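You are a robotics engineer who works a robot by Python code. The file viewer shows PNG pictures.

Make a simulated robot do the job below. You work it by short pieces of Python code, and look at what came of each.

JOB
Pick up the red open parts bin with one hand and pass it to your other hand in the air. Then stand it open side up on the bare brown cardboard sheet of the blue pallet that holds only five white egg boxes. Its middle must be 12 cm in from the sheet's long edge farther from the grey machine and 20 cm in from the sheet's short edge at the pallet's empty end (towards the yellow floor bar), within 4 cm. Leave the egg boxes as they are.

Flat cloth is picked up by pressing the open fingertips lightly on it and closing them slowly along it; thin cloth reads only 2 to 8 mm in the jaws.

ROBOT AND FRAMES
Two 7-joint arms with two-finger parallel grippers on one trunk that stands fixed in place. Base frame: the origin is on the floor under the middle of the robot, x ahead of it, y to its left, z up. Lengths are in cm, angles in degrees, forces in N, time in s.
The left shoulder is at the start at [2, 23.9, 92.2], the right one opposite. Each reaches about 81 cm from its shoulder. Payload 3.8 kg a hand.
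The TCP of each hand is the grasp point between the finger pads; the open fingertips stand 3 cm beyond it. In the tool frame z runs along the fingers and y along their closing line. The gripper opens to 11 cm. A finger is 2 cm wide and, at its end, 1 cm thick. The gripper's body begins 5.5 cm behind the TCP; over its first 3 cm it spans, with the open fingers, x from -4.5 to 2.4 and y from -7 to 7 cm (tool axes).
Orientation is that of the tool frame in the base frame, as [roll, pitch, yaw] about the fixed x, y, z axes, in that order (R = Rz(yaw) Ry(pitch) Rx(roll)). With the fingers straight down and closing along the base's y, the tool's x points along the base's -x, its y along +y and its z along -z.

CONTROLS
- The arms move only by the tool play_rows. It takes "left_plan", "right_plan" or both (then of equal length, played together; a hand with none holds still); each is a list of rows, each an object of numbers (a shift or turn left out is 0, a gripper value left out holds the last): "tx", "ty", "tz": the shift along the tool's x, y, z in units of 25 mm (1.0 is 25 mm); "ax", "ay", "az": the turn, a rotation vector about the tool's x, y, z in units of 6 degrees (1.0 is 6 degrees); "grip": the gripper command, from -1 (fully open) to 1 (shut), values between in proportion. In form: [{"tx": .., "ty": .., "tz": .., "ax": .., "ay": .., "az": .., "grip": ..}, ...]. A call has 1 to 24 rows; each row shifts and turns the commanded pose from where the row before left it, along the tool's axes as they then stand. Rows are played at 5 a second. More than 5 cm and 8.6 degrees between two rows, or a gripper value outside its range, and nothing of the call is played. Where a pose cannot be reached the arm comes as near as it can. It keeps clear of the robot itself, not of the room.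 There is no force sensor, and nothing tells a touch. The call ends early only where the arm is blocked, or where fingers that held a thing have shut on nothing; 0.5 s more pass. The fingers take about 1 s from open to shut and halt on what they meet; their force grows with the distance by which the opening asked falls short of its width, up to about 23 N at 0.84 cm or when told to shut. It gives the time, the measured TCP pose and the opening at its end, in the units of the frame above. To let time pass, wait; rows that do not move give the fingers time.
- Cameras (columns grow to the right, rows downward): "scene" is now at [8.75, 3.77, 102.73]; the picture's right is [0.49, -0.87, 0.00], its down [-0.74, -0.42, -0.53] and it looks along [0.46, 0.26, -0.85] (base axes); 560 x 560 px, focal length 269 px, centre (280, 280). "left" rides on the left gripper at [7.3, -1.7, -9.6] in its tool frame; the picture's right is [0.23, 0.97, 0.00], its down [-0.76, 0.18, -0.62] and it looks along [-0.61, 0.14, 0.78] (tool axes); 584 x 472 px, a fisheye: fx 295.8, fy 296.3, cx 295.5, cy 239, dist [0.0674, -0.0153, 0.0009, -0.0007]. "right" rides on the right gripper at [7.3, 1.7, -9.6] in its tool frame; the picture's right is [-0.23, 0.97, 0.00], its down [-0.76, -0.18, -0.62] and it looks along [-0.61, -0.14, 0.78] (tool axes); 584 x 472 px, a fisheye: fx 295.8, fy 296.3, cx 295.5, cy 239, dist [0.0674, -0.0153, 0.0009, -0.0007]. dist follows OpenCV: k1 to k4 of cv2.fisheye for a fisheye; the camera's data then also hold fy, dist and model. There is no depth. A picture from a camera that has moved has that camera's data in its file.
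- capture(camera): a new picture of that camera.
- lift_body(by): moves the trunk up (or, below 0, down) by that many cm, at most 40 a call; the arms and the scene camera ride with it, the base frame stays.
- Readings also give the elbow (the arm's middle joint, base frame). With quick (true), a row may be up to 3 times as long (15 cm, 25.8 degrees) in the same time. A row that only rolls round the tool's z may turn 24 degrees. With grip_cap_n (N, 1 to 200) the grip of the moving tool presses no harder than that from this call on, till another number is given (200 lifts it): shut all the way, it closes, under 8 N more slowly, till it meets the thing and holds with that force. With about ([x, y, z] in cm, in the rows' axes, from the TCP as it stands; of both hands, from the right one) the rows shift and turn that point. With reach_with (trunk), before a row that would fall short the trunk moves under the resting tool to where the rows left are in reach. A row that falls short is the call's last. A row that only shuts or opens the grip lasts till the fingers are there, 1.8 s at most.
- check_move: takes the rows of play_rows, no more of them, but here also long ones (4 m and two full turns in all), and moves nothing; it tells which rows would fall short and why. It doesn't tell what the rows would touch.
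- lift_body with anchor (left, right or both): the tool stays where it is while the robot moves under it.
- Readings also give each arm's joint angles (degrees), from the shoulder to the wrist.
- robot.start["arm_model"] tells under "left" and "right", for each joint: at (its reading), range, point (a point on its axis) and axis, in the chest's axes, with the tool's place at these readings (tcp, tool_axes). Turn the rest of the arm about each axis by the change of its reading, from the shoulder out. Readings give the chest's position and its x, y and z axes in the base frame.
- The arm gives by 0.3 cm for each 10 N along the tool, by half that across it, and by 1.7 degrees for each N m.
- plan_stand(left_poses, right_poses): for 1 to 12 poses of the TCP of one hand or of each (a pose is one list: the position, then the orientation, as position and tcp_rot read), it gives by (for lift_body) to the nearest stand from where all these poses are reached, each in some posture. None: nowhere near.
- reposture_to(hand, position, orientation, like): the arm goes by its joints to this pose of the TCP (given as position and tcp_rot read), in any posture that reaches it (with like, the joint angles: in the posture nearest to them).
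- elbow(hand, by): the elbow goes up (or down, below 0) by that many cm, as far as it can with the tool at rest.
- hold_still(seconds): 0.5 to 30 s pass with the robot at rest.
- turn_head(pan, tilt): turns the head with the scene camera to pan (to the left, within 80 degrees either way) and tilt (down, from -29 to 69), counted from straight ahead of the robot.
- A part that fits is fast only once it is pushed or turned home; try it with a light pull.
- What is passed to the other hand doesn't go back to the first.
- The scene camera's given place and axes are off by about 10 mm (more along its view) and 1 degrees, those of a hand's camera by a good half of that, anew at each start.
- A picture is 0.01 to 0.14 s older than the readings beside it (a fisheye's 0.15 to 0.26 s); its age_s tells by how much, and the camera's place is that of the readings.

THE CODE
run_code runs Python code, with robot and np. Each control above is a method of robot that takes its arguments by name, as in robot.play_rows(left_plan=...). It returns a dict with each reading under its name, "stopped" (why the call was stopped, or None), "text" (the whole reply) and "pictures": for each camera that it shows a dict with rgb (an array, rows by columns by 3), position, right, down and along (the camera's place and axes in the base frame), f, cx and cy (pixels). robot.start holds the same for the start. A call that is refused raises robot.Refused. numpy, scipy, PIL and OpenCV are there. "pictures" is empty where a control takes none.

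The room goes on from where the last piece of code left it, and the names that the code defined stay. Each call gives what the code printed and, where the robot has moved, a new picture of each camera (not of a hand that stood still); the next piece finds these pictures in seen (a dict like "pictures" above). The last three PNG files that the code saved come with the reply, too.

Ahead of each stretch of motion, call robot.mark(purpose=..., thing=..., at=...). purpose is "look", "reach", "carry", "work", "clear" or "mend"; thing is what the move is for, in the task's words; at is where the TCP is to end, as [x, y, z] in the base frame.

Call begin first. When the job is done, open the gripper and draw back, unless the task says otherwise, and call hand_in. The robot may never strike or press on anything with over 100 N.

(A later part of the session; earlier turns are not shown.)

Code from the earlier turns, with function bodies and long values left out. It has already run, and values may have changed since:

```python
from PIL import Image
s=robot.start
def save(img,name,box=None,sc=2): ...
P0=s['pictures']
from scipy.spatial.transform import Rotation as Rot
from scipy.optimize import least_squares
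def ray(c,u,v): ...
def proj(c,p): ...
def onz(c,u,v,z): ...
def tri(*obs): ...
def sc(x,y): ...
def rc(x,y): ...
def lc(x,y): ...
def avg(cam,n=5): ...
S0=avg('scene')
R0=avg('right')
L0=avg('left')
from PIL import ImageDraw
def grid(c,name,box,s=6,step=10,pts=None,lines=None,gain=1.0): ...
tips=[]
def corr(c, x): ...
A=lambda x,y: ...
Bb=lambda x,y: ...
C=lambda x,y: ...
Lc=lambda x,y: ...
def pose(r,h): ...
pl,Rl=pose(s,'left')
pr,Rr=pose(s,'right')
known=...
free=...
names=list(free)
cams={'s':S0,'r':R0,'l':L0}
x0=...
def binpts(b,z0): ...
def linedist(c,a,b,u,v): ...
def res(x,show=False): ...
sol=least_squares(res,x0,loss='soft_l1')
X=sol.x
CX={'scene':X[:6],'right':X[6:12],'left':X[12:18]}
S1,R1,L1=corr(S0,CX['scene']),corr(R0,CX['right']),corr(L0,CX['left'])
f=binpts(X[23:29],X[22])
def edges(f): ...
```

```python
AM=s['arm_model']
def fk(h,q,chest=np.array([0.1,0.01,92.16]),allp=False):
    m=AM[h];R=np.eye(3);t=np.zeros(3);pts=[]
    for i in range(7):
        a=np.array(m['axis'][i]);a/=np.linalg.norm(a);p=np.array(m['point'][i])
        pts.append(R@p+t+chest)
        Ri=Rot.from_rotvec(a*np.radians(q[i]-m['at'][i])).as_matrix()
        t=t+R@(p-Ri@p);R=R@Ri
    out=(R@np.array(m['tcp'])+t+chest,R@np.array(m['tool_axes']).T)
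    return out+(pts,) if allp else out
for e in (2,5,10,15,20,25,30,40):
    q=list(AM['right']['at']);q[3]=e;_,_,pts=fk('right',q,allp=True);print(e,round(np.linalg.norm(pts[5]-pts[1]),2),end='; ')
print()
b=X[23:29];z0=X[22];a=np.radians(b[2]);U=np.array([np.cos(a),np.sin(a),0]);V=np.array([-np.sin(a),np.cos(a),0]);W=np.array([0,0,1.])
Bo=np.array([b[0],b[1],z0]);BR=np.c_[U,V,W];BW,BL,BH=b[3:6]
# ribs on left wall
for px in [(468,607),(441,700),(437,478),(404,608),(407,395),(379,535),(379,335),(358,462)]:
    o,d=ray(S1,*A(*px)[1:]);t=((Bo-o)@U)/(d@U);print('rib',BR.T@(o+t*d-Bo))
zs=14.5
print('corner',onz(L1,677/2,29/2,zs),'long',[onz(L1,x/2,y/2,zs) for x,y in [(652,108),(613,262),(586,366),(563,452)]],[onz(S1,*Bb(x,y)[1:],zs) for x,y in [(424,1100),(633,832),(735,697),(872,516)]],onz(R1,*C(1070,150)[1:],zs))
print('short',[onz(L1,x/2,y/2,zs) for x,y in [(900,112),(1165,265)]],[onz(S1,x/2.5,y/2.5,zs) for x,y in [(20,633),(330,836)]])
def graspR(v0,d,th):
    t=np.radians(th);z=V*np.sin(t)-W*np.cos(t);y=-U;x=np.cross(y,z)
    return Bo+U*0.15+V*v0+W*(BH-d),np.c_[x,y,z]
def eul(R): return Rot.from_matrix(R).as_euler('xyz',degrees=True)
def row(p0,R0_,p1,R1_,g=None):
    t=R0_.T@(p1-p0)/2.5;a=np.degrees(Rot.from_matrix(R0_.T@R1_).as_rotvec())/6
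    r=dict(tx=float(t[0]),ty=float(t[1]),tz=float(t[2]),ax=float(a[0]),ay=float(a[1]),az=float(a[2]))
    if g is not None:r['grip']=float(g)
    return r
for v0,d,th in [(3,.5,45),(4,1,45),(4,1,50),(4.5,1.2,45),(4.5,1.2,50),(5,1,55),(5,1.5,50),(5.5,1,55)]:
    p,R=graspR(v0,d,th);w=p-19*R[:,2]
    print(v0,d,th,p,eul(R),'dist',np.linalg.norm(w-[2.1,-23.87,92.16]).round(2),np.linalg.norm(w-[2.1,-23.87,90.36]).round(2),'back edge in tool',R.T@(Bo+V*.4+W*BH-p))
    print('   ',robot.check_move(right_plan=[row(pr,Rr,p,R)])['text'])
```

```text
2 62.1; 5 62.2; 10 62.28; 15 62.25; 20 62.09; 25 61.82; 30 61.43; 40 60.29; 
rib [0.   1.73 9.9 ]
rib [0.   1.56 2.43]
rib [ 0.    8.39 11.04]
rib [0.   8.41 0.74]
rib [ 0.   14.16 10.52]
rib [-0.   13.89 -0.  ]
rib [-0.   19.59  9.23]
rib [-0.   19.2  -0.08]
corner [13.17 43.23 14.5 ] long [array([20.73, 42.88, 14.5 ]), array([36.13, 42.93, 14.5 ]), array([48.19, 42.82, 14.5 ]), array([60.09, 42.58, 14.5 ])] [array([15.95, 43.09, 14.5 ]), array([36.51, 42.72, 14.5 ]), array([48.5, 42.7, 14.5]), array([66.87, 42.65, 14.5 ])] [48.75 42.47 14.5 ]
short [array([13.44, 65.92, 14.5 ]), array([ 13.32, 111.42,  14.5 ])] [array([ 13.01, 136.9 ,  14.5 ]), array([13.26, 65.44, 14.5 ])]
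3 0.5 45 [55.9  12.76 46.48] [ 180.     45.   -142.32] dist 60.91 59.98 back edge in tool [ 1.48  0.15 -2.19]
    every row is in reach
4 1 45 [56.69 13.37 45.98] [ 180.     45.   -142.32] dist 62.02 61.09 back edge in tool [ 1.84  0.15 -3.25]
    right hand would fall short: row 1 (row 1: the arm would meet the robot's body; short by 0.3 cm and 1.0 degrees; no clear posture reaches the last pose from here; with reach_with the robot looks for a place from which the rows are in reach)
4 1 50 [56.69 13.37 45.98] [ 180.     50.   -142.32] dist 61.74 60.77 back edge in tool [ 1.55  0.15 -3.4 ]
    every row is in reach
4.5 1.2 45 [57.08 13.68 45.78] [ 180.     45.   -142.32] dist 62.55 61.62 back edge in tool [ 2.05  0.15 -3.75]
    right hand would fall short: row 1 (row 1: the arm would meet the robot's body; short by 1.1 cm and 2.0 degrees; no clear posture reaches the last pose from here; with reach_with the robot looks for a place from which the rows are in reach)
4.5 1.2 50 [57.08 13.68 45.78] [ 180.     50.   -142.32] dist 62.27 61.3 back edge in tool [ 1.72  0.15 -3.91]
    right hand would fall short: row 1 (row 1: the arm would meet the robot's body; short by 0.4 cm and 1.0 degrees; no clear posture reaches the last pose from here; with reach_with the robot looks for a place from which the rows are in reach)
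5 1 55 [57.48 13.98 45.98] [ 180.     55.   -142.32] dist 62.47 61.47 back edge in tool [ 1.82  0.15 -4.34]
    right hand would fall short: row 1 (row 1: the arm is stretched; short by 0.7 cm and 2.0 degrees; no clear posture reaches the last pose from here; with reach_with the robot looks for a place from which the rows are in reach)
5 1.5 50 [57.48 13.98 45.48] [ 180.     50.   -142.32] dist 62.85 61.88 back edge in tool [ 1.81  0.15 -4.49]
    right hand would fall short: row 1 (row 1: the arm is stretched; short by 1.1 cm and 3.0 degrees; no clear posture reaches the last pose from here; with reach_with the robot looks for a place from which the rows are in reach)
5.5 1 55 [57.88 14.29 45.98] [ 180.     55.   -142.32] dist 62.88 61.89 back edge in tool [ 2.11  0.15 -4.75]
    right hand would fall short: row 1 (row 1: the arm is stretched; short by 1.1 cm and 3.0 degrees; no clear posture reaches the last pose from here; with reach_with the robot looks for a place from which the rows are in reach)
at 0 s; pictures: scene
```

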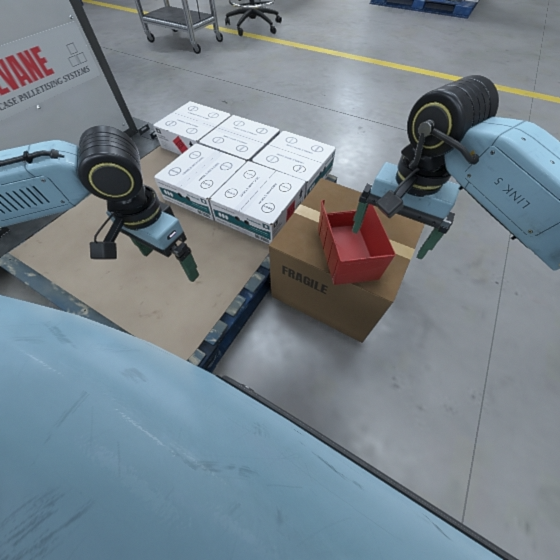

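```python
def binframe(az): 
    a=np.radians(az);v=np.array([np.cos(a),np.sin(a),0]);u=np.array([np.sin(a),-np.cos(a),0]);return np.c_[u,v,W]
def gR_local(v0=4.5,d=1.2,th=50):
    t=np.radians(th);z=np.array([0,np.sin(t),-np.cos(t)]);y=np.array([-1.,0,0]);return np.array([.15,v0,BH-d]),np.c_[np.cross(y,z),y,z]
def gL_local(v0=11.5,d=1.5,th=10):
    t=np.radians(th);z=np.array([0,-np.sin(t),-np.cos(t)]);y=np.array([1.,0,0]);return np.array([.15,v0,BH-d]),np.c_[np.cross(y,z),y,z]
def world(o,B,g): return o+B@g[0],B@g[1]
def L6(p,R): return [float(x) for x in np.r_[p,eul(R)]]
for g in [(4.5,1.2,50),(5,1,55),(5,1.5,50),(4.5,1.2,45)]:
    print(g,robot.plan_stand(right_poses=[L6(*world(Bo,BR,gR_local(*g)))])['text'])
TGT=np.array([33.2,54.9,14.5])
for az in (70,90):
  for vL,thL in [(11.5,0),(11.5,15),(12,25)]:
    B=binframe(az);o=np.array([48,12,58])-B@gR_local()[0]
    hr=world(o,B,gR_local());hl=world(o,B,gL_local(vL,1.5,thL));hl0=(hl[0]-8*hl[1][:,2],hl[1])
    print(az,vL,thL,hl[0],robot.check_move(right_plan=[row(pr,Rr,*hr,1),{'tx':0},{'tx':0}],left_plan=[{'tx':0},row(pl,Rl,*hl0,0),row(*hl0,*hl)])['text'])
for az in (90,110,135,160,180):
  for thL in (0,15,25):
    B=binframe(az);o=TGT-B@[BW/2,BL/2,0];p,R=world(o,B,gL_local(11.5,1.5,thL));w=p-19*R[:,2]
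    print(az,thL,p,np.linalg.norm(w-[2.1,23.89,90.36]).round(1),robot.check_move(left_plan=[row(pl,Rl,p+[0,0,15],R),row(p+[0,0,15],R,p,R)])['text'][:150])
```

```text
(4.5, 1.2, 50) by: None
(5, 1, 55) by: None
(5, 1.5, 50) by: None
(4.5, 1.2, 45) by: None
70 11.5 0 [50.39 18.58 57.7 ] every row is in reach
70 11.5 15 [50.39 18.58 57.7 ] every row is in reach
70 12 25 [50.57 19.05 57.7 ] every row is in reach
90 11.5 0 [48.  19.  57.7] right hand would fall short: row 1, 2, 3 (row 1: joint 7 at its end (1 is at the shoulder); short by 3.9 cm and 29.0 degrees; another posture of the arm reaches the last pose; with reach_with the robot looks for a place from which the rows are in reach)
90 11.5 15 [48.  19.  57.7] right hand would fall short: row 1, 2, 3 (row 1: joint 7 at its end (1 is at the shoulder); short by 3.9 cm and 29.0 degrees; another posture of the arm reaches the last pose; with reach_with the robot looks for a place from which the rows are in reach)
90 12 25 [48.  19.5 57.7] right hand would fall short: row 1, 2, 3 (row 1: joint 7 at its end (1 is at the shoulder); short by 3.9 cm and 29.0 degrees; another posture of the arm reaches the last pose; with reach_with the robot looks for a place from which the rows are in reach)
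90 0 [26.1  54.95 25.34] 60.5 every row is in reach
90 15 [26.1  54.95 25.34] 63.6 left hand would fall short: row 2 (row 2: the arm is stretched; short by 3.5 cm and 0.0 degrees; no clear posture reaches the last pose from here; wit
90 25 [26.1  54.95 25.34] 66.2 left hand would fall short: row 2 (row 2: the arm is stretched; short by 7.5 cm and 0.0 degrees; no clear posture reaches the last pose from here; wit
110 0 [26.51 52.52 25.34] 59.4 every row is in reach
110 15 [26.51 52.52 25.34] 61.6 left hand would fall short: row 2 (row 2: the arm is stretched; short by 1.0 cm and 0.0 degrees; no clear posture reaches the last pose from here; wit
110 25 [26.51 52.52 25.34] 63.7 left hand would fall short: row 2 (row 2: the arm is stretched; short by 3.8 cm and 0.0 degrees; no clear posture reaches the last pose from here; wit
135 0 [28.15 49.91 25.34] 58.9 every row is in reach
135 15 [28.15 49.91 25.34] 59.6 every row is in reach
135 25 [28.15 49.91 25.34] 60.9 every row is in reach
160 0 [30.73 48.24 25.34] 59.4 every row is in reach
160 15 [30.73 48.24 25.34] 58.6 every row is in reach
160 25 [30.73 48.24 25.34] 58.8 every row is in reach
180 0 [33.15 47.8  25.34] 60.4 every row is in reach
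180 15 [33.15 47.8  25.34] 58.6 every row is in reach
180 25 [33.15 47.8  25.34] 58.2 every row is in reach
at 0 s; pictures: scene
```

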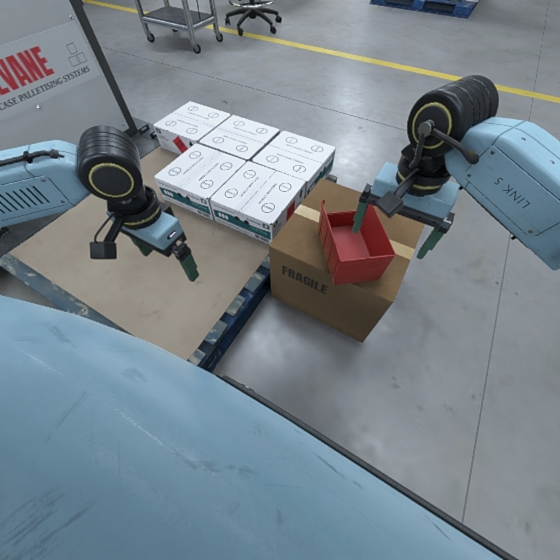

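```python
dz=np.array([0,0,1.75])
for g in [(4,1,50),(4.5,1.2,50),(5,1,55),(5,1.3,50),(5,1.5,50),(4.5,1.2,45),(4.5,1.5,48),(5,1.5,55)]:
    p,R=world(Bo,BR,gR_local(*g));p=p+dz;p0=p-9*R[:,2]
    B=binframe(70);o=np.array([48,12,56])+dz-B@gR_local(*g)[0];hr=world(o,B,gR_local(*g))
    p1=p+[-1,-.5,5]
    print(g,robot.check_move(right_plan=[row(pr,Rr,p0,R,0),row(p0,R,p,R),row(p,R,p1,R),row(p1,R,*hr)])['text'])
```

```text
(4, 1, 50) every row is in reach
(4.5, 1.2, 50) every row is in reach
(5, 1, 55) right hand would fall short: row 1, 2, 3 (row 1: joint 5 at its end (1 is at the shoulder); short by 1.6 cm and 7.0 degrees; another posture of the arm reaches the last pose; with reach_with the robot looks for a place from which the rows are in reach)
(5, 1.3, 50) every row is in reach
(5, 1.5, 50) every row is in reach
(4.5, 1.2, 45) every row is in reach
(4.5, 1.5, 48) every row is in reach
(5, 1.5, 55) right hand would fall short: row 1, 2, 3 (row 1: joint 5 at its end (1 is at the shoulder); short by 1.8 cm and 7.0 degrees; another posture of the arm reaches the last pose; with reach_with the robot looks for a place from which the rows are in reach)
at 0 s; pictures: scene
```

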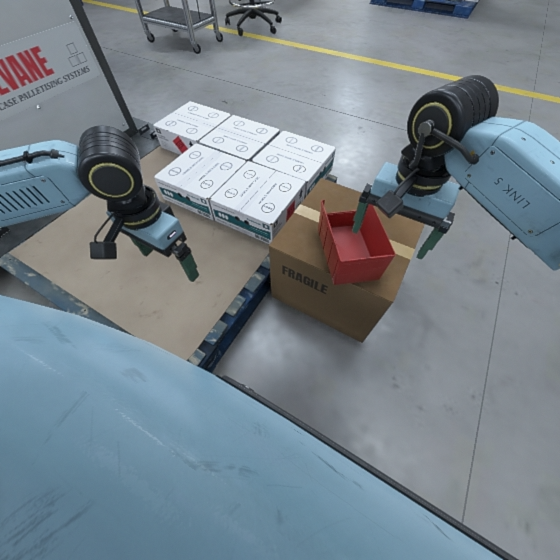

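```python
def toolhit(c,u,v,p,R,ax,val):
    o,d=ray(c,u,v);o=R.T@(o-p);d=R.T@d;return o+d*(val-o[ax])/d[ax]
for px in [(1100,778),(1106,765),(990,800),(980,620),(920,680)]:
    print(px,toolhit(R1,*C(*px)[1:],pr,Rr,1,5.5),toolhit(R1,*C(*px)[1:],pr,Rr,0,1.0))
for px in [(1185,742),(1012,537),(970,533)]:
    print(px,toolhit(R1,*C(*px)[1:],pr,Rr,0,1.0))
for px in [(596,250),(635,258),(1072,430),(1105,441)]:
    print(px,toolhit(S1,*A(*px)[1:],pr,Rr,0,1.0))
for px in [(385,555),(445,512),(350,515)]:
    print(px,toolhit(S1,*Bb(*px)[1:],pl,Rl,1,-7.0))
```

```text
(1100, 778) [ 1.36  5.5  -4.63] [ 1.    5.74 -4.32]
(1106, 765) [ 1.55  5.5  -4.67] [ 1.    5.88 -4.17]
(990, 800) [-0.86  5.5  -2.67] [ 1.    4.61 -4.29]
(980, 620) [ 1.18  5.5  -1.84] [ 1.    5.61 -1.61]
(920, 680) [-0.99  5.5  -0.12] [ 1.    4.56 -2.45]
(1185, 742) [ 1.    6.84 -4.11]
(1012, 537) [1.   6.8  0.03]
(970, 533) [1.   6.31 0.3 ]
(596, 250) [ 1.    6.99 -4.18]
(635, 258) [ 1.    5.91 -4.37]
(1072, 430) [ 1.   -6.03 -3.95]
(1105, 441) [ 1.   -6.84 -3.98]
(385, 555) [ 1.57 -7.   -4.87]
(445, 512) [-0.84 -7.   -4.22]
(350, 515) [ 1.93 -7.   -7.19]
at 0 s; pictures: none, as the robot has not moved
```

```python
from scipy.spatial.transform import Slerp
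from scipy.special import comb
def bez(P,t):
    n=len(P)-1;return sum(comb(n,i)*t**i*(1-t)**(n-i)*np.array(P[i],float) for i in range(n+1))
def prof(n):
    w=np.ones(n)
    if n>=6: w[0]=w[-1]=.35;w[1]=w[-2]=.75
    elif n>=3: w[0]=w[-1]=.55
    return np.cumsum(w)/w.sum()
def path(P,Ra,Rb,n,r0=0.,r1=1.):
    ts=np.linspace(0,1,300);pts=np.array([bez(P,t) for t in ts]);L=np.r_[0,np.cumsum(np.linalg.norm(np.diff(pts,axis=0),axis=1))];L/=L[-1]
    sl=Slerp([0,1],Rot.from_matrix([Ra,Rb]))
    return [(np.array(P[0],float),Ra)]+[(bez(P,np.interp(q,L,ts)),sl(np.clip((q-r0)/(r1-r0),0,1)).as_matrix()) for q in prof(n)]
def rows(ps,g=None):
    rs=[row(*ps[i],*ps[i+1],g) for i in range(len(ps)-1)]
    print('max step',max(np.linalg.norm([r['tx'],r['ty'],r['tz']]) for r in rs)*2.5,max(np.linalg.norm([r['ax'],r['ay'],r['az']]) for r in rs)*6)
    return rs
GR=gR_local(4.4,1.2,45)
pg,Rg=world(Bo,BR,GR);pre=pg-8.5*Rg[:,2]
robot.mark(purpose='reach',thing='red open parts bin',at=[float(x) for x in pg])
r=robot.lift_body(by=-1.8);print(r['text'])
p,R=pose(r,'right')
rs=rows(path([p,pre-3*Rg[:,2],pre],R,Rg,10),0.0)
ck=robot.check_move(right_plan=rs)['text'];print(ck)
if 'every row' in ck:
    r=robot.play_rows(right_plan=rs);print(r['text'])
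print(pre,eul(Rg))
```

```text
time_s: 0.9
left_position: [25.44, 38.1, 61.61]
left_tcp_rot: [179.9, 0.1, 179.9]
left_gripper_width: 10.99
left_joint angles: [-24.9, 72.2, 11.7, 135.1, 68.6, -91.7, 39.1]
left_elbow: [0.7, 54.79, 80.89]
right_position: [47.75, 3.05, 66.38]
right_tcp_rot: [-179.9, 0.0, 180.0]
right_gripper_width: 10.98
right_joint angles: [70.7, 2.1, -70.1, 73.0, -114.5, 101.5, -115.0]
right_elbow: [32.74, -22.42, 80.8]
trunk travel left (down, up): [0.0, 57.0]
chest position: [-0.03, -0.03, 90.36]
chest axes: [[1.0, 0.0, 0.0], [0.0, 1.0, 0.0], [0.0, 0.0, 1.0]]
head pan, tilt: [29.5, 58.3]
max step 2.0490580274842736 7.082812302490417
every row is in reach
time_s: 3.5
left_position: [25.43, 38.1, 61.59]
left_tcp_rot: [179.9, 0.1, 179.9]
left_gripper_width: 10.99
left_joint angles: [-24.9, 72.2, 11.8, 135.1, 68.7, -91.7, 39.1]
left_elbow: [0.88, 55.06, 80.6]
right_position: [52.22, 10.11, 51.88]
right_tcp_rot: [-179.8, 45.2, -142.1]
right_gripper_width: 5.48
right_joint angles: [55.7, 5.9, -87.2, 72.6, -155.0, 43.5, -132.3]
right_elbow: [28.95, -24.05, 72.24]
right joints allow a turn about the tool's z of: [330.0, -110.0]
trunk travel left (down, up): [0.0, 57.0]
chest position: [0.11, -0.03, 90.38]
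chest axes: [[1.0, 0.0, 0.0], [0.0, 1.0, 0.0001], [0.0, -0.0001, 1.0]]
head pan, tilt: [29.5, 58.3]
[52.25  9.94 51.79] [ 180.     45.   -142.32]
at 3 s; pictures: scene, right, left
```

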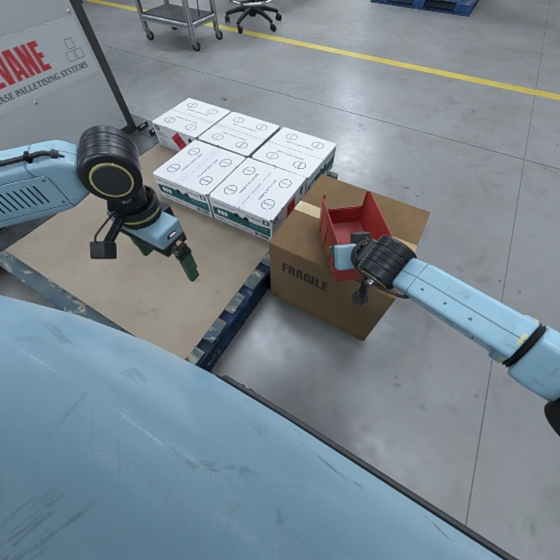

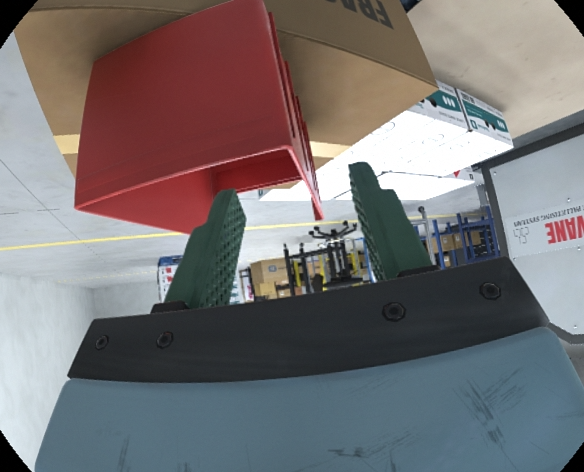

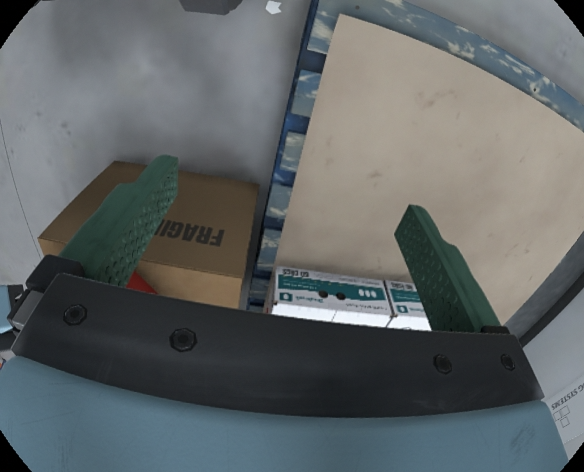

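```python
R2=corr(seen['right'],CX['right']);S2=corr(seen['scene'],CX['scene'])
grid(R2,'a.png',(50,0,450,300),3.3,step=20,lines=edges(f))
grid(R2,'c.png',(50,0,450,300),3.3,step=20)
grid(S2,'b.png',(300,180,420,300),8,lines=edges(f))
```

```text
at 3 s; pictures: a.png, c.png, b.png
```

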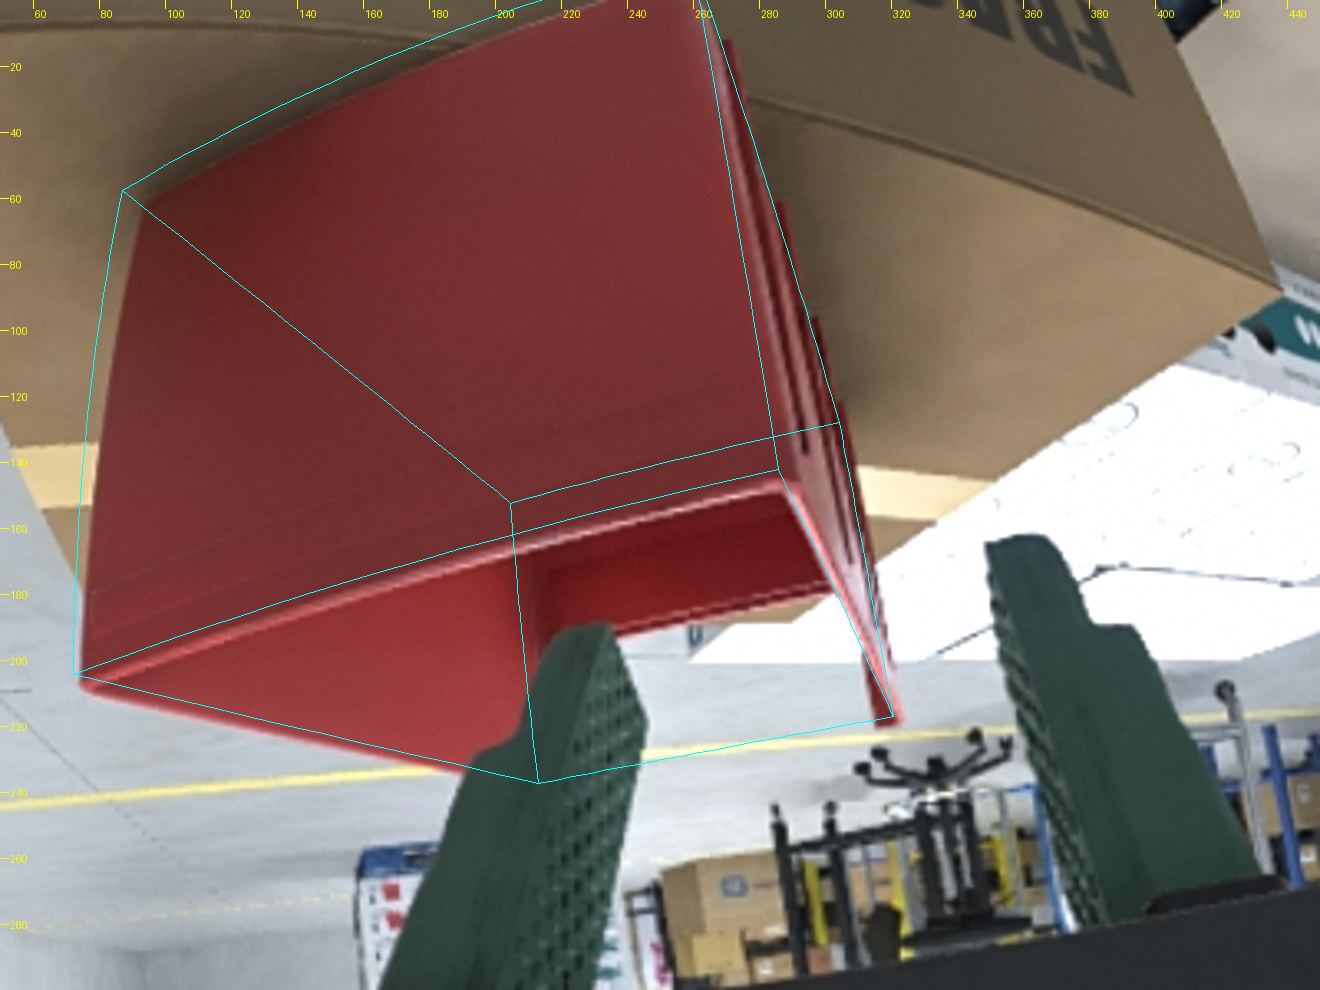

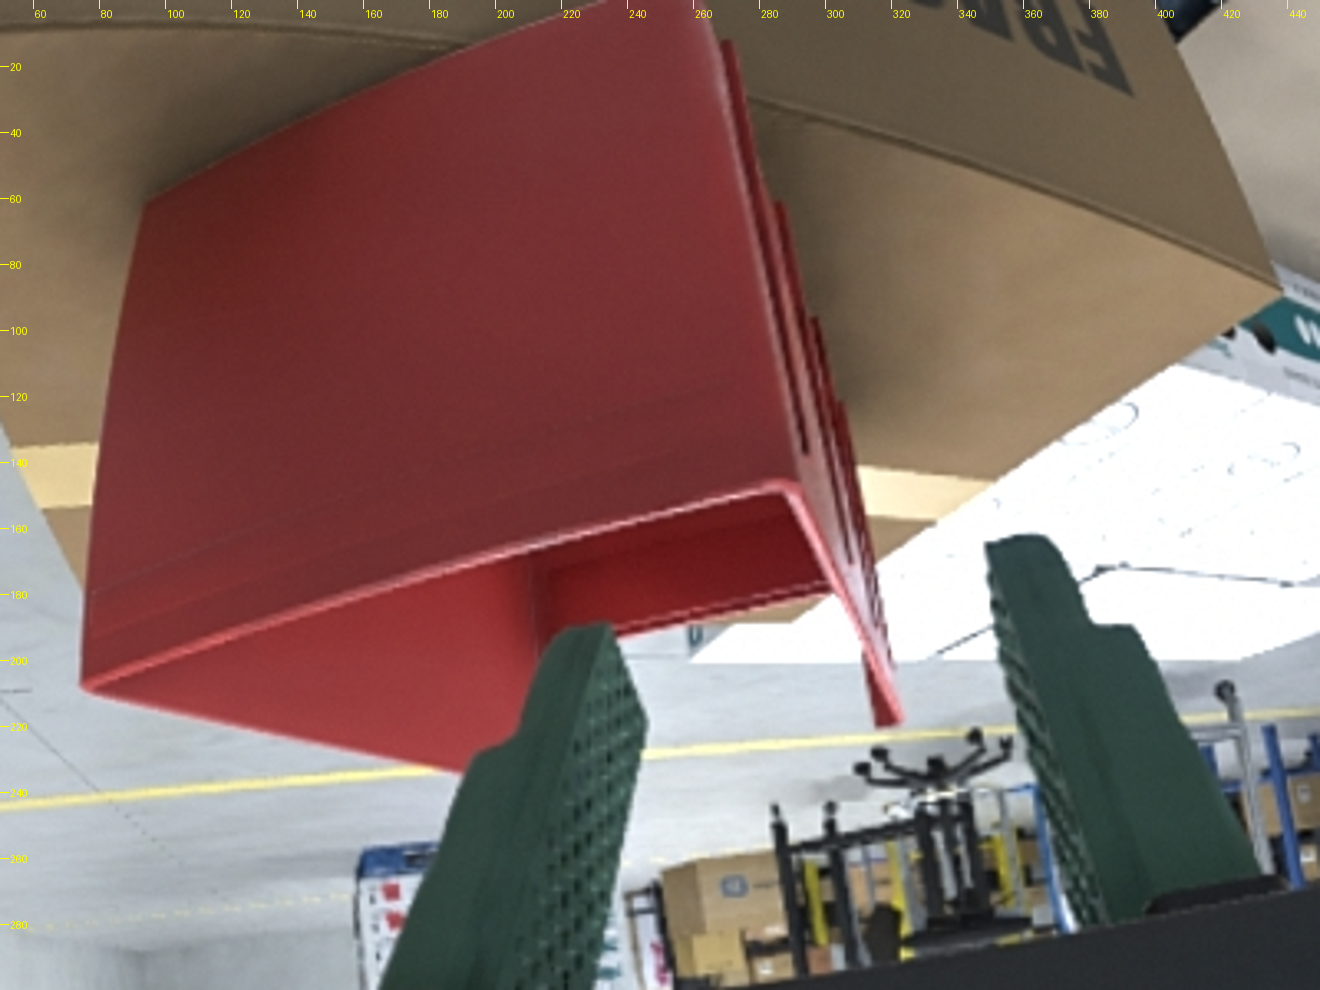

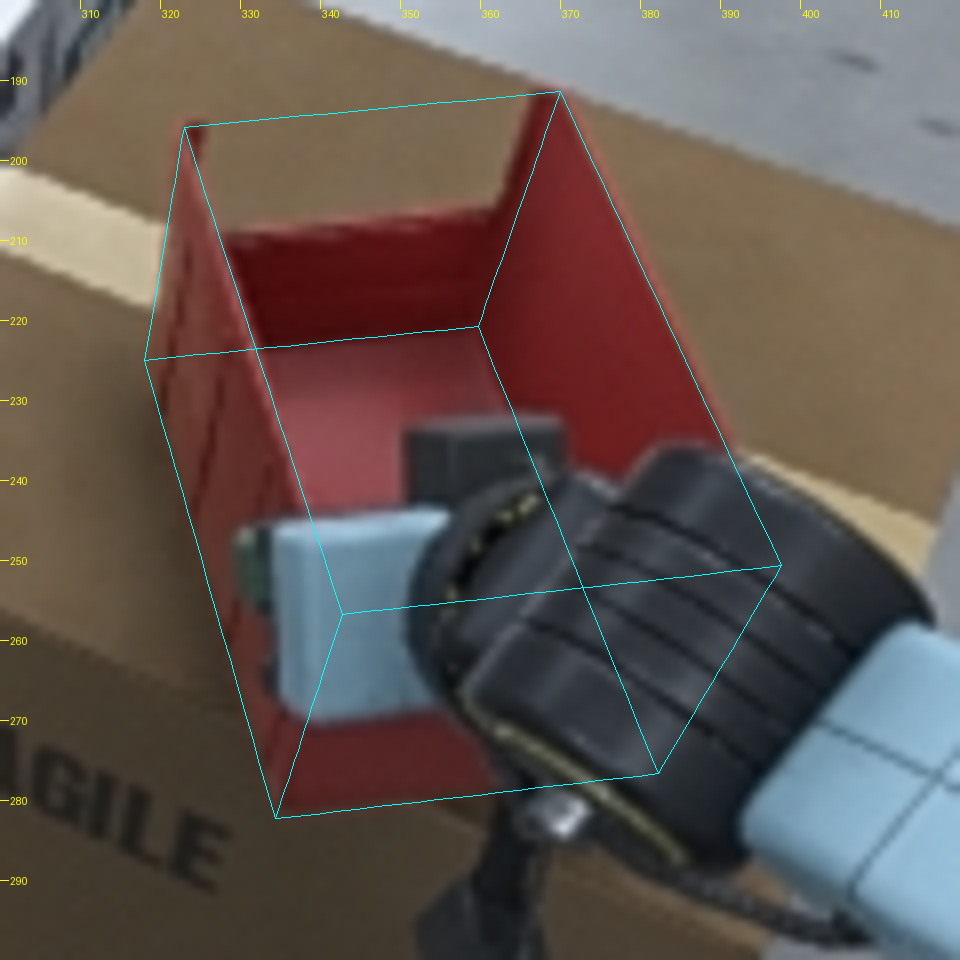

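```python
print(tri((R2,50+795/3.3,483/3.3),(R1,*C(769,425)[1:]),(S1,*A(487,610)[1:])),f(0,0,1))
Bo=Bo+W*0.2-U*0.12
pg,Rg=world(Bo,BR,GR)
p,R=pose(r,'right')
rs=rows(path([p,pg],R,Rg,7),0.0)
ck=robot.check_move(right_plan=rs)['text'];print(ck)
if 'every row' in ck:
    r=robot.play_rows(right_plan=rs);print(r['right_position'],r['right_tcp_rot'],r['stopped'],pg)
    if r['stopped'] is None and np.linalg.norm(np.array(r['right_position'])-pg)<0.6:
        r=robot.play_rows(right_plan=[{'grip':1}]);print(r['text'])
```

```text
(array([53.09, 10.99, 47.34]), [0.09, 0.15, 0.14]) [53.43 11.05 46.98]
max step 1.6084036770053955 0.04969181244447525
every row is in reach
[56.94, 13.65, 45.86] [-180.0, 44.6, -142.3] None [56.93 13.71 45.98]
time_s: 6.0
left_position: [25.42, 38.1, 61.59]
left_tcp_rot: [179.9, 0.1, 179.9]
left_gripper_width: 10.99
left_joint angles: [-24.9, 72.2, 11.8, 135.1, 68.7, -91.7, 39.1]
left_elbow: [0.88, 55.06, 80.6]
right_position: [56.94, 13.81, 45.88]
right_tcp_rot: [-179.2, 44.6, -141.6]
right_gripper_width: 0.3
right_joint angles: [55.3, -15.8, -91.0, 26.9, -135.6, 22.2, -152.9]
right_elbow: [26.69, -12.23, 73.17]
right joints allow a turn about the tool's z of: [90.0, -40.0]
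trunk travel left (down, up): [0.0, 57.0]
chest position: [0.09, -0.03, 90.38]
chest axes: [[1.0, 0.0, 0.0002], [0.0, 1.0, 0.0], [-0.0002, 0.0, 1.0]]
head pan, tilt: [29.5, 58.3]
at 6 s; pictures: scene, right
```

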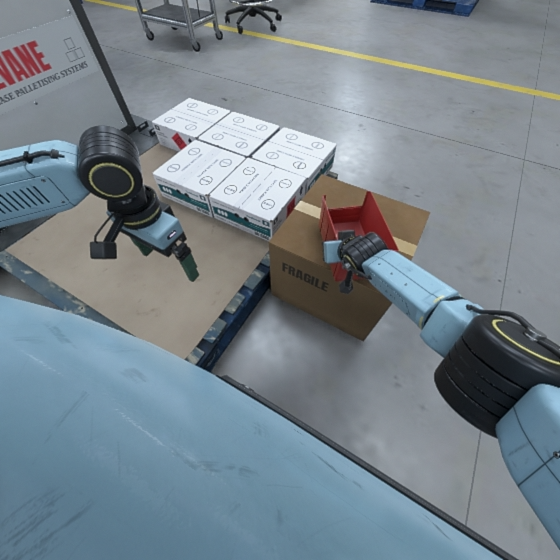

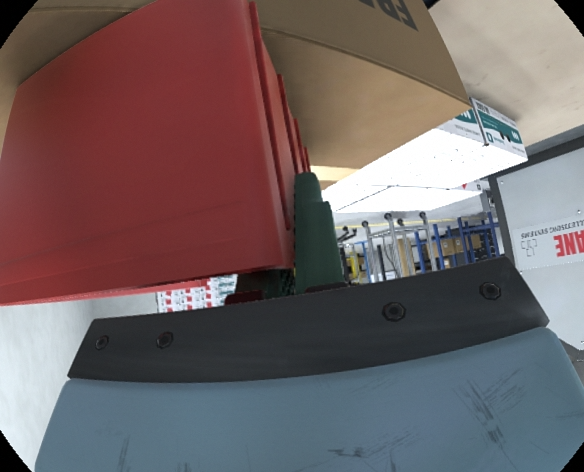

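```python
Rgrip=corr(seen['right'],CX['right'])
p,R=pose(r,'right')
relR=(R.T@(Bo-p),R.T@BR)
HP=np.array([48,13,57.])
robot.mark(purpose='carry',thing='red open parts bin',at=[float(x) for x in HP])
p1=p+[-1.2,-0.3,6]
rs=rows(path([p,p+[0,0,3.5],p1],R,Rg,6))
ck=robot.check_move(right_plan=rs)['text'];print(ck)
if 'every row' in ck:
    r=robot.play_rows(right_plan=rs);print(r['text'])
```

```text
max step 1.47094907651451 0.16970612177562253
every row is in reach
time_s: 7.6
left_position: [25.44, 38.1, 61.58]
left_tcp_rot: [179.9, 0.1, 179.9]
left_gripper_width: 10.99
left_joint angles: [-24.9, 72.2, 11.8, 135.1, 68.7, -91.7, 39.1]
left_elbow: [0.88, 55.06, 80.6]
right_position: [55.74, 13.34, 51.96]
right_tcp_rot: [178.7, 44.7, -143.5]
right_gripper_width: 0.3
right_joint angles: [59.7, -3.6, -89.5, 55.2, -145.3, 36.5, -137.6]
right_elbow: [29.6, -18.96, 74.46]
right joints allow a turn about the tool's z of: [340.0, -90.0]
trunk travel left (down, up): [0.0, 57.0]
chest position: [0.13, -0.02, 90.37]
chest axes: [[1.0, 0.0, -0.0002], [0.0, 1.0, -0.0001], [0.0002, 0.0001, 1.0]]
head pan, tilt: [29.5, 58.3]
at 8 s; pictures: scene, right
```

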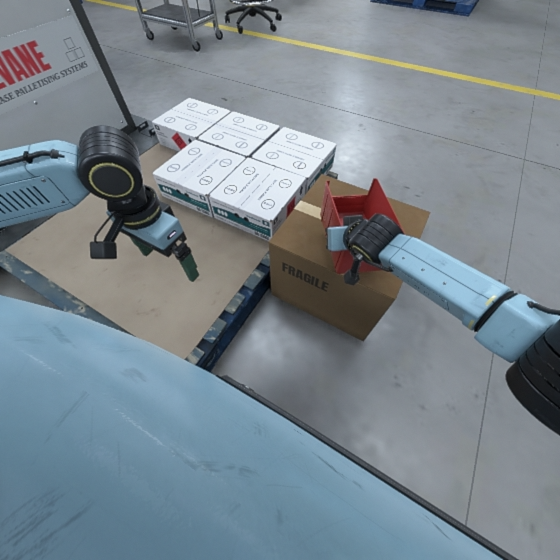

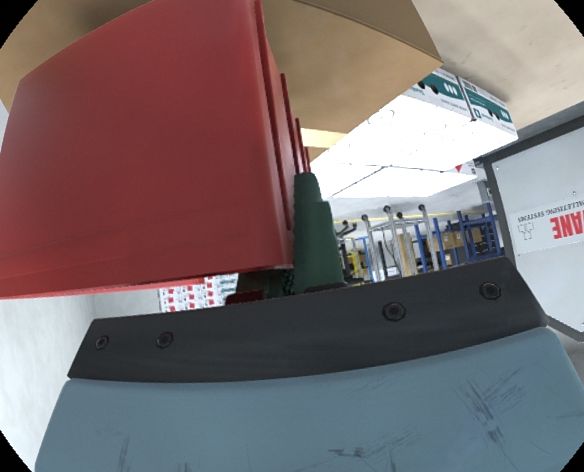

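```python
AZ=67
B=binframe(AZ);o=HP-B@GR[0];hr=world(o,B,GR)
GL=gL_local(11.8,1.8,15);hl=world(o,B,GL);hl0=hl[0]-8.5*hl[1][:,2]
p,R=pose(r,'right');q,Q=pose(r,'left')
n=19
pr_=path([p,(p+hr[0])/2+[1,0,1],hr[0]],R,hr[1],13)
rsR=rows(pr_)+[{'tx':0.0}]*(n-13)
rsL=rows(path([q,(q+hl0)/2+[0,2,4.5],hl0],Q,hl[1],n),0.0)
ck=robot.check_move(right_plan=rsR+[{'tx':0.0}],left_plan=rsL+[row(hl0,hl[1],*hl)])['text'];print(ck,hl[0],hl0)
if 'every row' in ck:
    robot.mark(purpose='reach',thing='red open parts bin (pass it to the left hand in the air)',at=[float(x) for x in hl[0]])
    r=robot.play_rows(right_plan=rsR,left_plan=rsL);print(r['text'])
```

```text
max step 0.8373563406556396 2.6427381129394756
max step 1.8362699278922383 6.601942864025609
every row is in reach [50.89 19.81 56.4 ] [51.75 21.84 64.61]
time_s: 11.9
left_position: [51.75, 21.84, 64.48]
left_tcp_rot: [-179.8, 15.0, 67.0]
left_gripper_width: 5.44
left_joint angles: [58.3, 31.8, -47.9, 76.6, 72.8, -102.3, -78.9]
left_elbow: [27.41, 38.78, 77.1]
right_position: [47.88, 12.89, 56.87]
right_tcp_rot: [-179.7, 45.3, -112.8]
right_gripper_width: 0.3
right_joint angles: [74.2, 8.2, -105.4, 79.6, -118.1, 26.2, -160.3]
right_elbow: [32.94, -25.53, 80.73]
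left joints allow a turn about the tool's z of: [90.0, -250.0]
right joints allow a turn about the tool's z of: [300.0, -90.0]
trunk travel left (down, up): [0.0, 57.0]
chest position: [0.13, -0.02, 90.36]
chest axes: [[1.0, 0.0, -0.0002], [0.0, 1.0, -0.0001], [0.0002, 0.0001, 1.0]]
head pan, tilt: [29.5, 58.3]
at 12 s; pictures: scene, right, left
```

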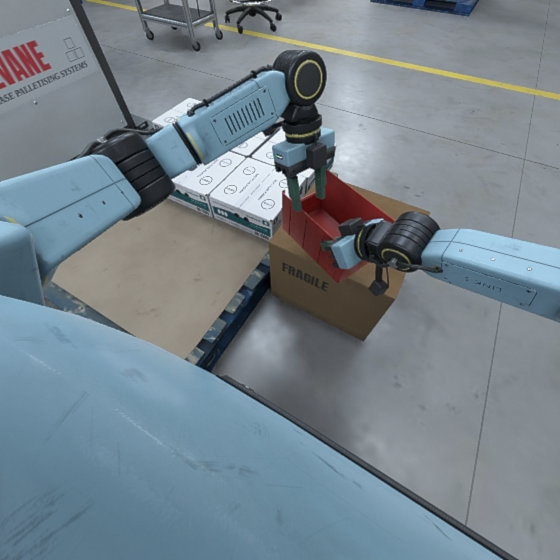

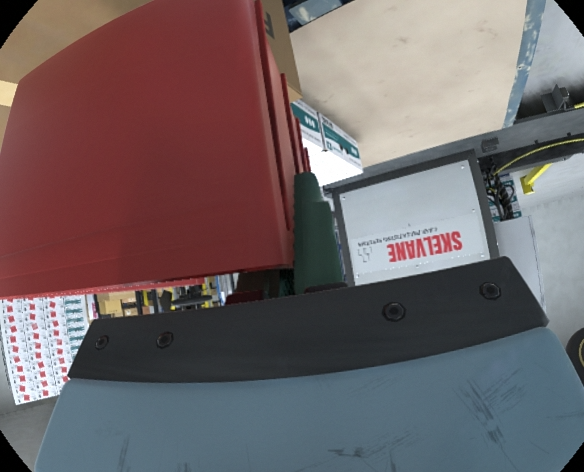

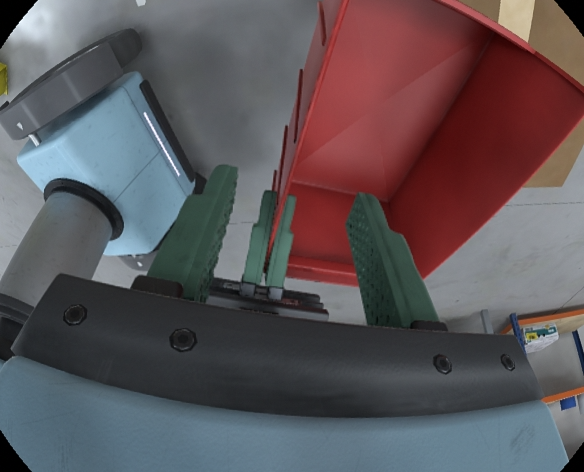

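```python
L3=corr(seen['left'],CX['left']);S3=corr(seen['scene'],CX['scene']);R3=corr(seen['right'],CX['right'])
def mk(o,B): return lambda i,j,k:o+B@[BW*i,BL*j,BH*k]
f3=mk(o,B)
grid(L3,'a.png',(180,0,584,330),3.2,step=20,lines=edges(f3),pts=[hl[0],hl[0]+3*hl[1][:,2],hl[0]-1.86*hl[1][:,2]])
grid(S3,'b.png',(265,150,415,300),7,lines=edges(f3))
```

```text
at 12 s; pictures: a.png, b.png
```

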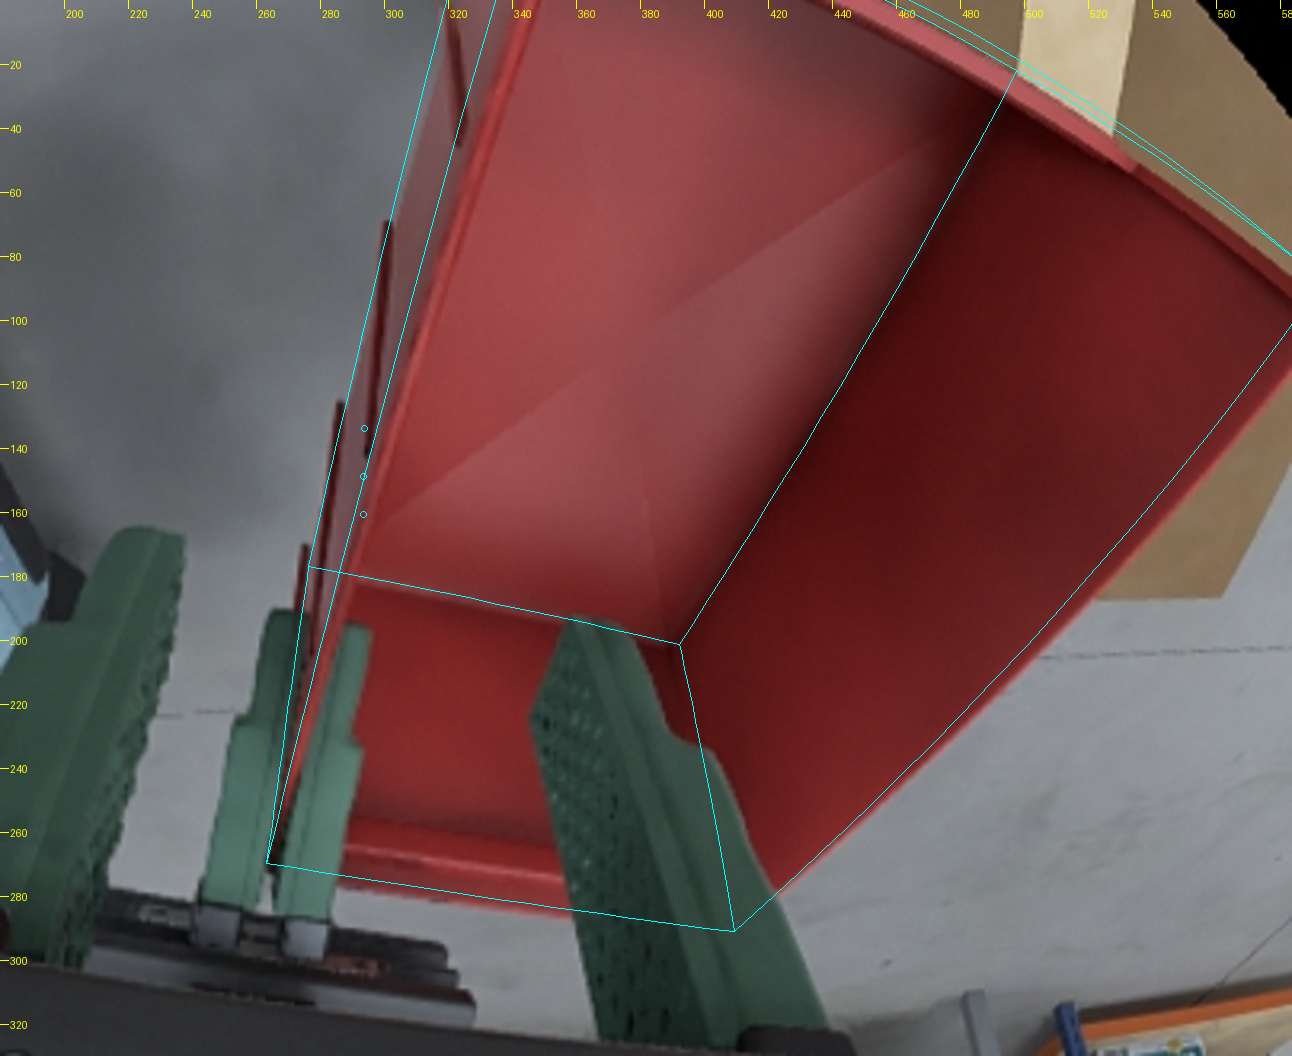

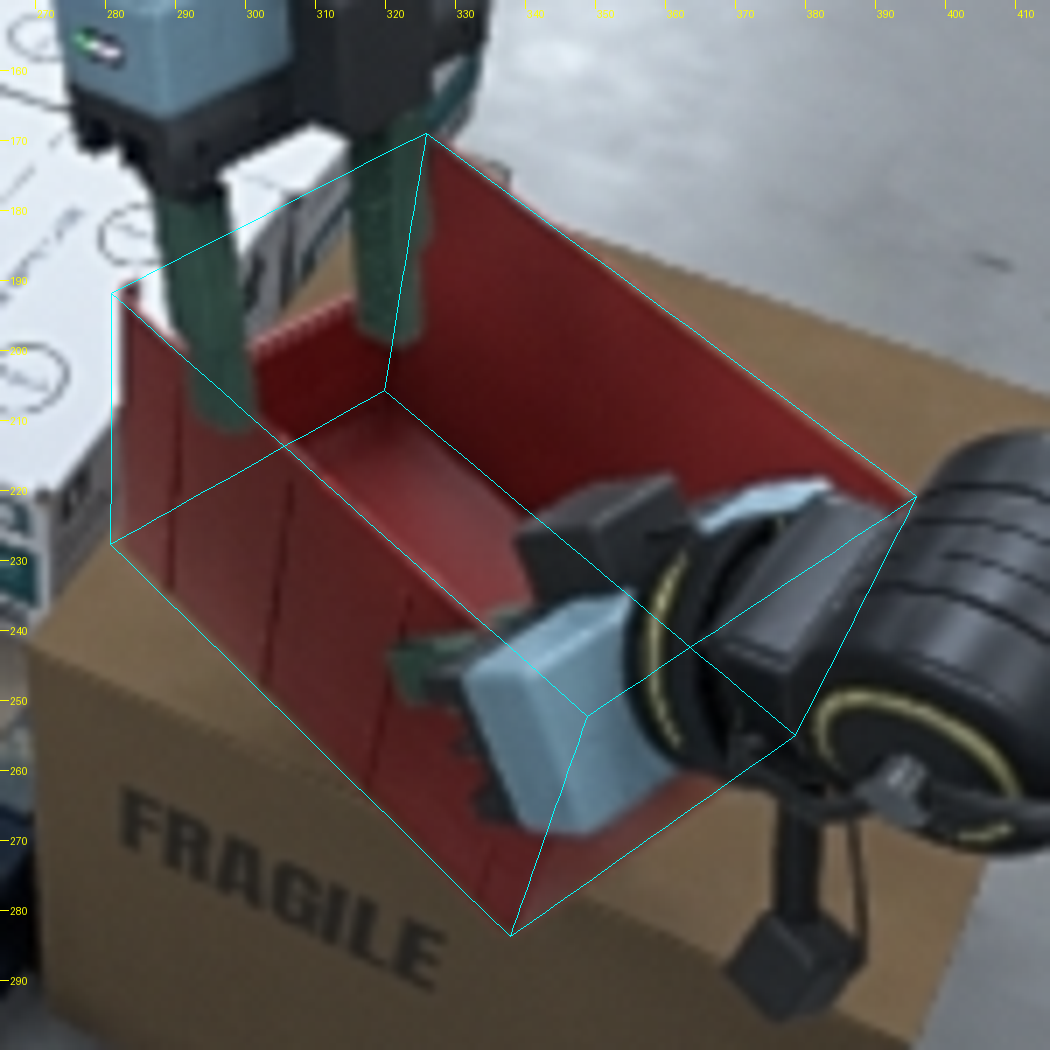

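```python
for px in [(540,0),(432,290),(378,480),(350,575)]:
    print(B.T@(onz(L3,180+px[0]/3.2,px[1]/3.2,o[2]+BH)-o))
tl=hl[0]+B[:,0]*0.27
q,Q=pose(r,'left')
rsL=rows(path([q,tl],Q,hl[1],7),0.0)
r=robot.play_rows(left_plan=rsL);print(r['left_position'],r['stopped'],tl)
if r['stopped'] is None and np.linalg.norm(np.array(r['left_position'])-tl)<0.6:
    r=robot.play_rows(left_plan=[{'grip':1}]);print(r['text'])
```

```text
[ 0.53 21.1  12.34]
[ 0.25 16.68 12.34]
[ 0.24 13.07 12.34]
[ 0.2  10.82 12.34]
max step 1.611390473844383 0.03846153846154129
[51.28, 19.69, 56.54] None [51.14 19.71 56.4 ]
time_s: 14.5
left_position: [51.18, 19.69, 56.32]
left_tcp_rot: [179.8, 15.2, 66.7]
left_gripper_width: 0.3
left_joint angles: [51.8, 28.7, -50.5, 72.8, 68.3, -93.4, -81.8]
left_elbow: [26.2, 37.63, 73.53]
right_position: [48.17, 12.74, 56.84]
right_tcp_rot: [-179.5, 45.2, -113.2]
right_gripper_width: 0.3
right_joint angles: [74.3, 8.2, -105.4, 79.3, -118.0, 26.3, -160.3]
right_elbow: [32.94, -25.53, 80.73]
left joints allow a turn about the tool's z of: [90.0, -270.0]
trunk travel left (down, up): [0.0, 57.0]
chest position: [0.13, -0.03, 90.36]
chest axes: [[1.0, 0.0, -0.0002], [0.0, 1.0, 0.0], [0.0002, 0.0, 1.0]]
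head pan, tilt: [29.5, 58.3]
at 15 s; pictures: scene, left
```

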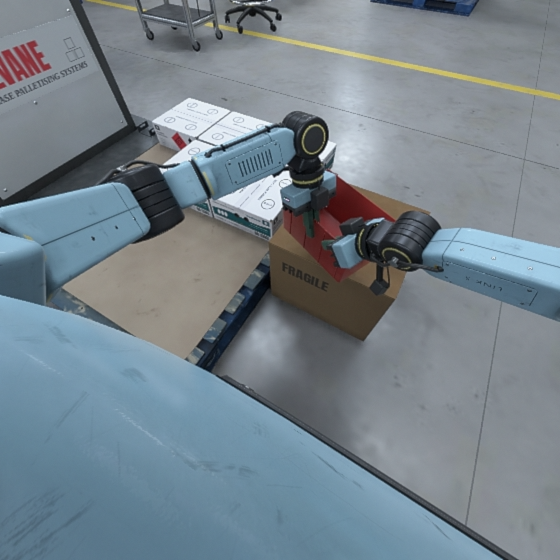

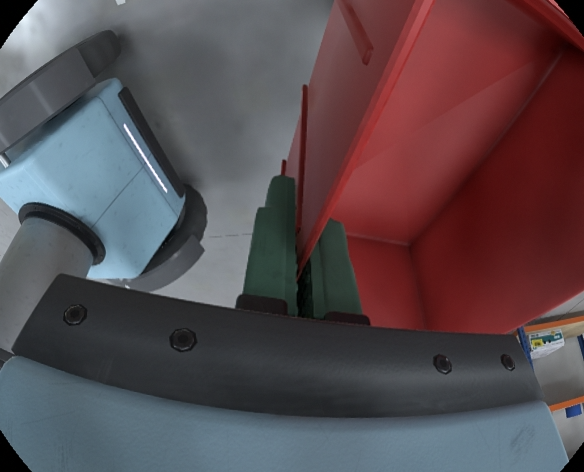

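```python
p,R=pose(r,'right')
pe=p-11*R[:,2]+np.array([-1,-8,0])
rsR=[{'grip':0.0}]+rows(path([p,p-7*R[:,2],p-11*R[:,2],pe],R,Rot.from_euler('z',-12,degrees=True).as_matrix()@R,9,r0=.4),0.0)
ck=robot.check_move(right_plan=rsR)['text'];print(ck,pe)
if 'every row' in ck:
    robot.mark(purpose='clear',thing='red open parts bin',at=[float(x) for x in pe])
    r=robot.play_rows(right_plan=rsR);print(r['text'])
```

```text
max step 2.533428575884588 2.7777777777777777
every row is in reach [44.01 -2.4  64.59]
time_s: 17.3
left_position: [51.27, 19.74, 56.46]
left_tcp_rot: [-179.8, 15.3, 67.2]
left_gripper_width: 0.3
left_joint angles: [52.0, 28.4, -50.6, 72.2, 68.2, -93.5, -81.4]
left_elbow: [26.14, 37.02, 73.68]
right_position: [43.89, -2.07, 64.66]
right_tcp_rot: [-179.2, 45.4, -124.5]
right_gripper_width: 5.47
right_joint angles: [79.1, 37.9, -100.6, 116.5, -135.2, 40.2, -138.2]
right_elbow: [28.39, -41.35, 84.58]
right joints allow a turn about the tool's z of: [360.0, -80.0]
trunk travel left (down, up): [0.0, 57.0]
chest position: [0.12, -0.03, 90.33]
chest axes: [[1.0, 0.0, -0.0001], [0.0, 1.0, 0.0], [0.0001, 0.0, 1.0]]
head pan, tilt: [29.5, 58.3]
at 17 s; pictures: scene, right
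```

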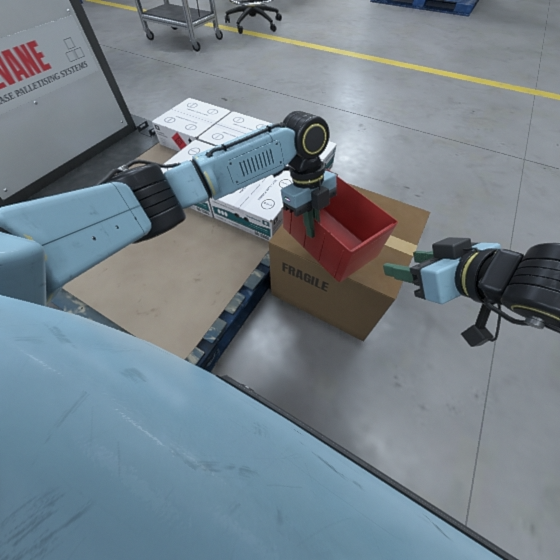

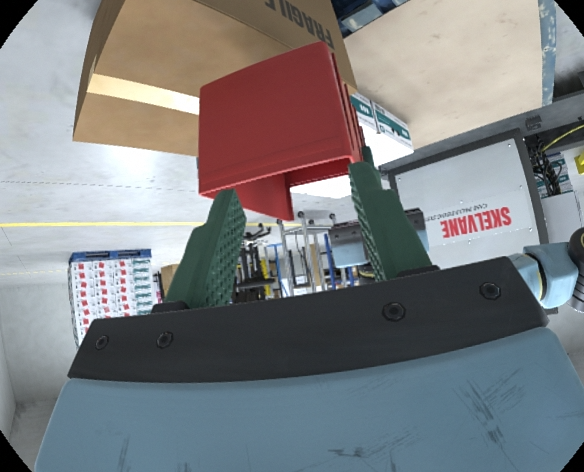

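```python
S4=corr(avg('scene',4),CX['scene']);R4=corr(avg('right',3),CX['right']);L4=corr(avg('left',2),CX['left'])
q,Q=pose(r,'left')
B4=Q@GL[1].T;o4=q-B4@GL[0]
grid(S4,'a.png',(265,150,415,300),7,lines=edges(mk(o4,B4)))
grid(R4,'b.png',(180,20,400,240),5,lines=edges(mk(o4,B4)))
grid(L4,'c.png',(230,0,584,350),3,step=20,lines=edges(mk(o4,B4)))
```

```text
at 17 s; pictures: a.png, b.png, c.png
```

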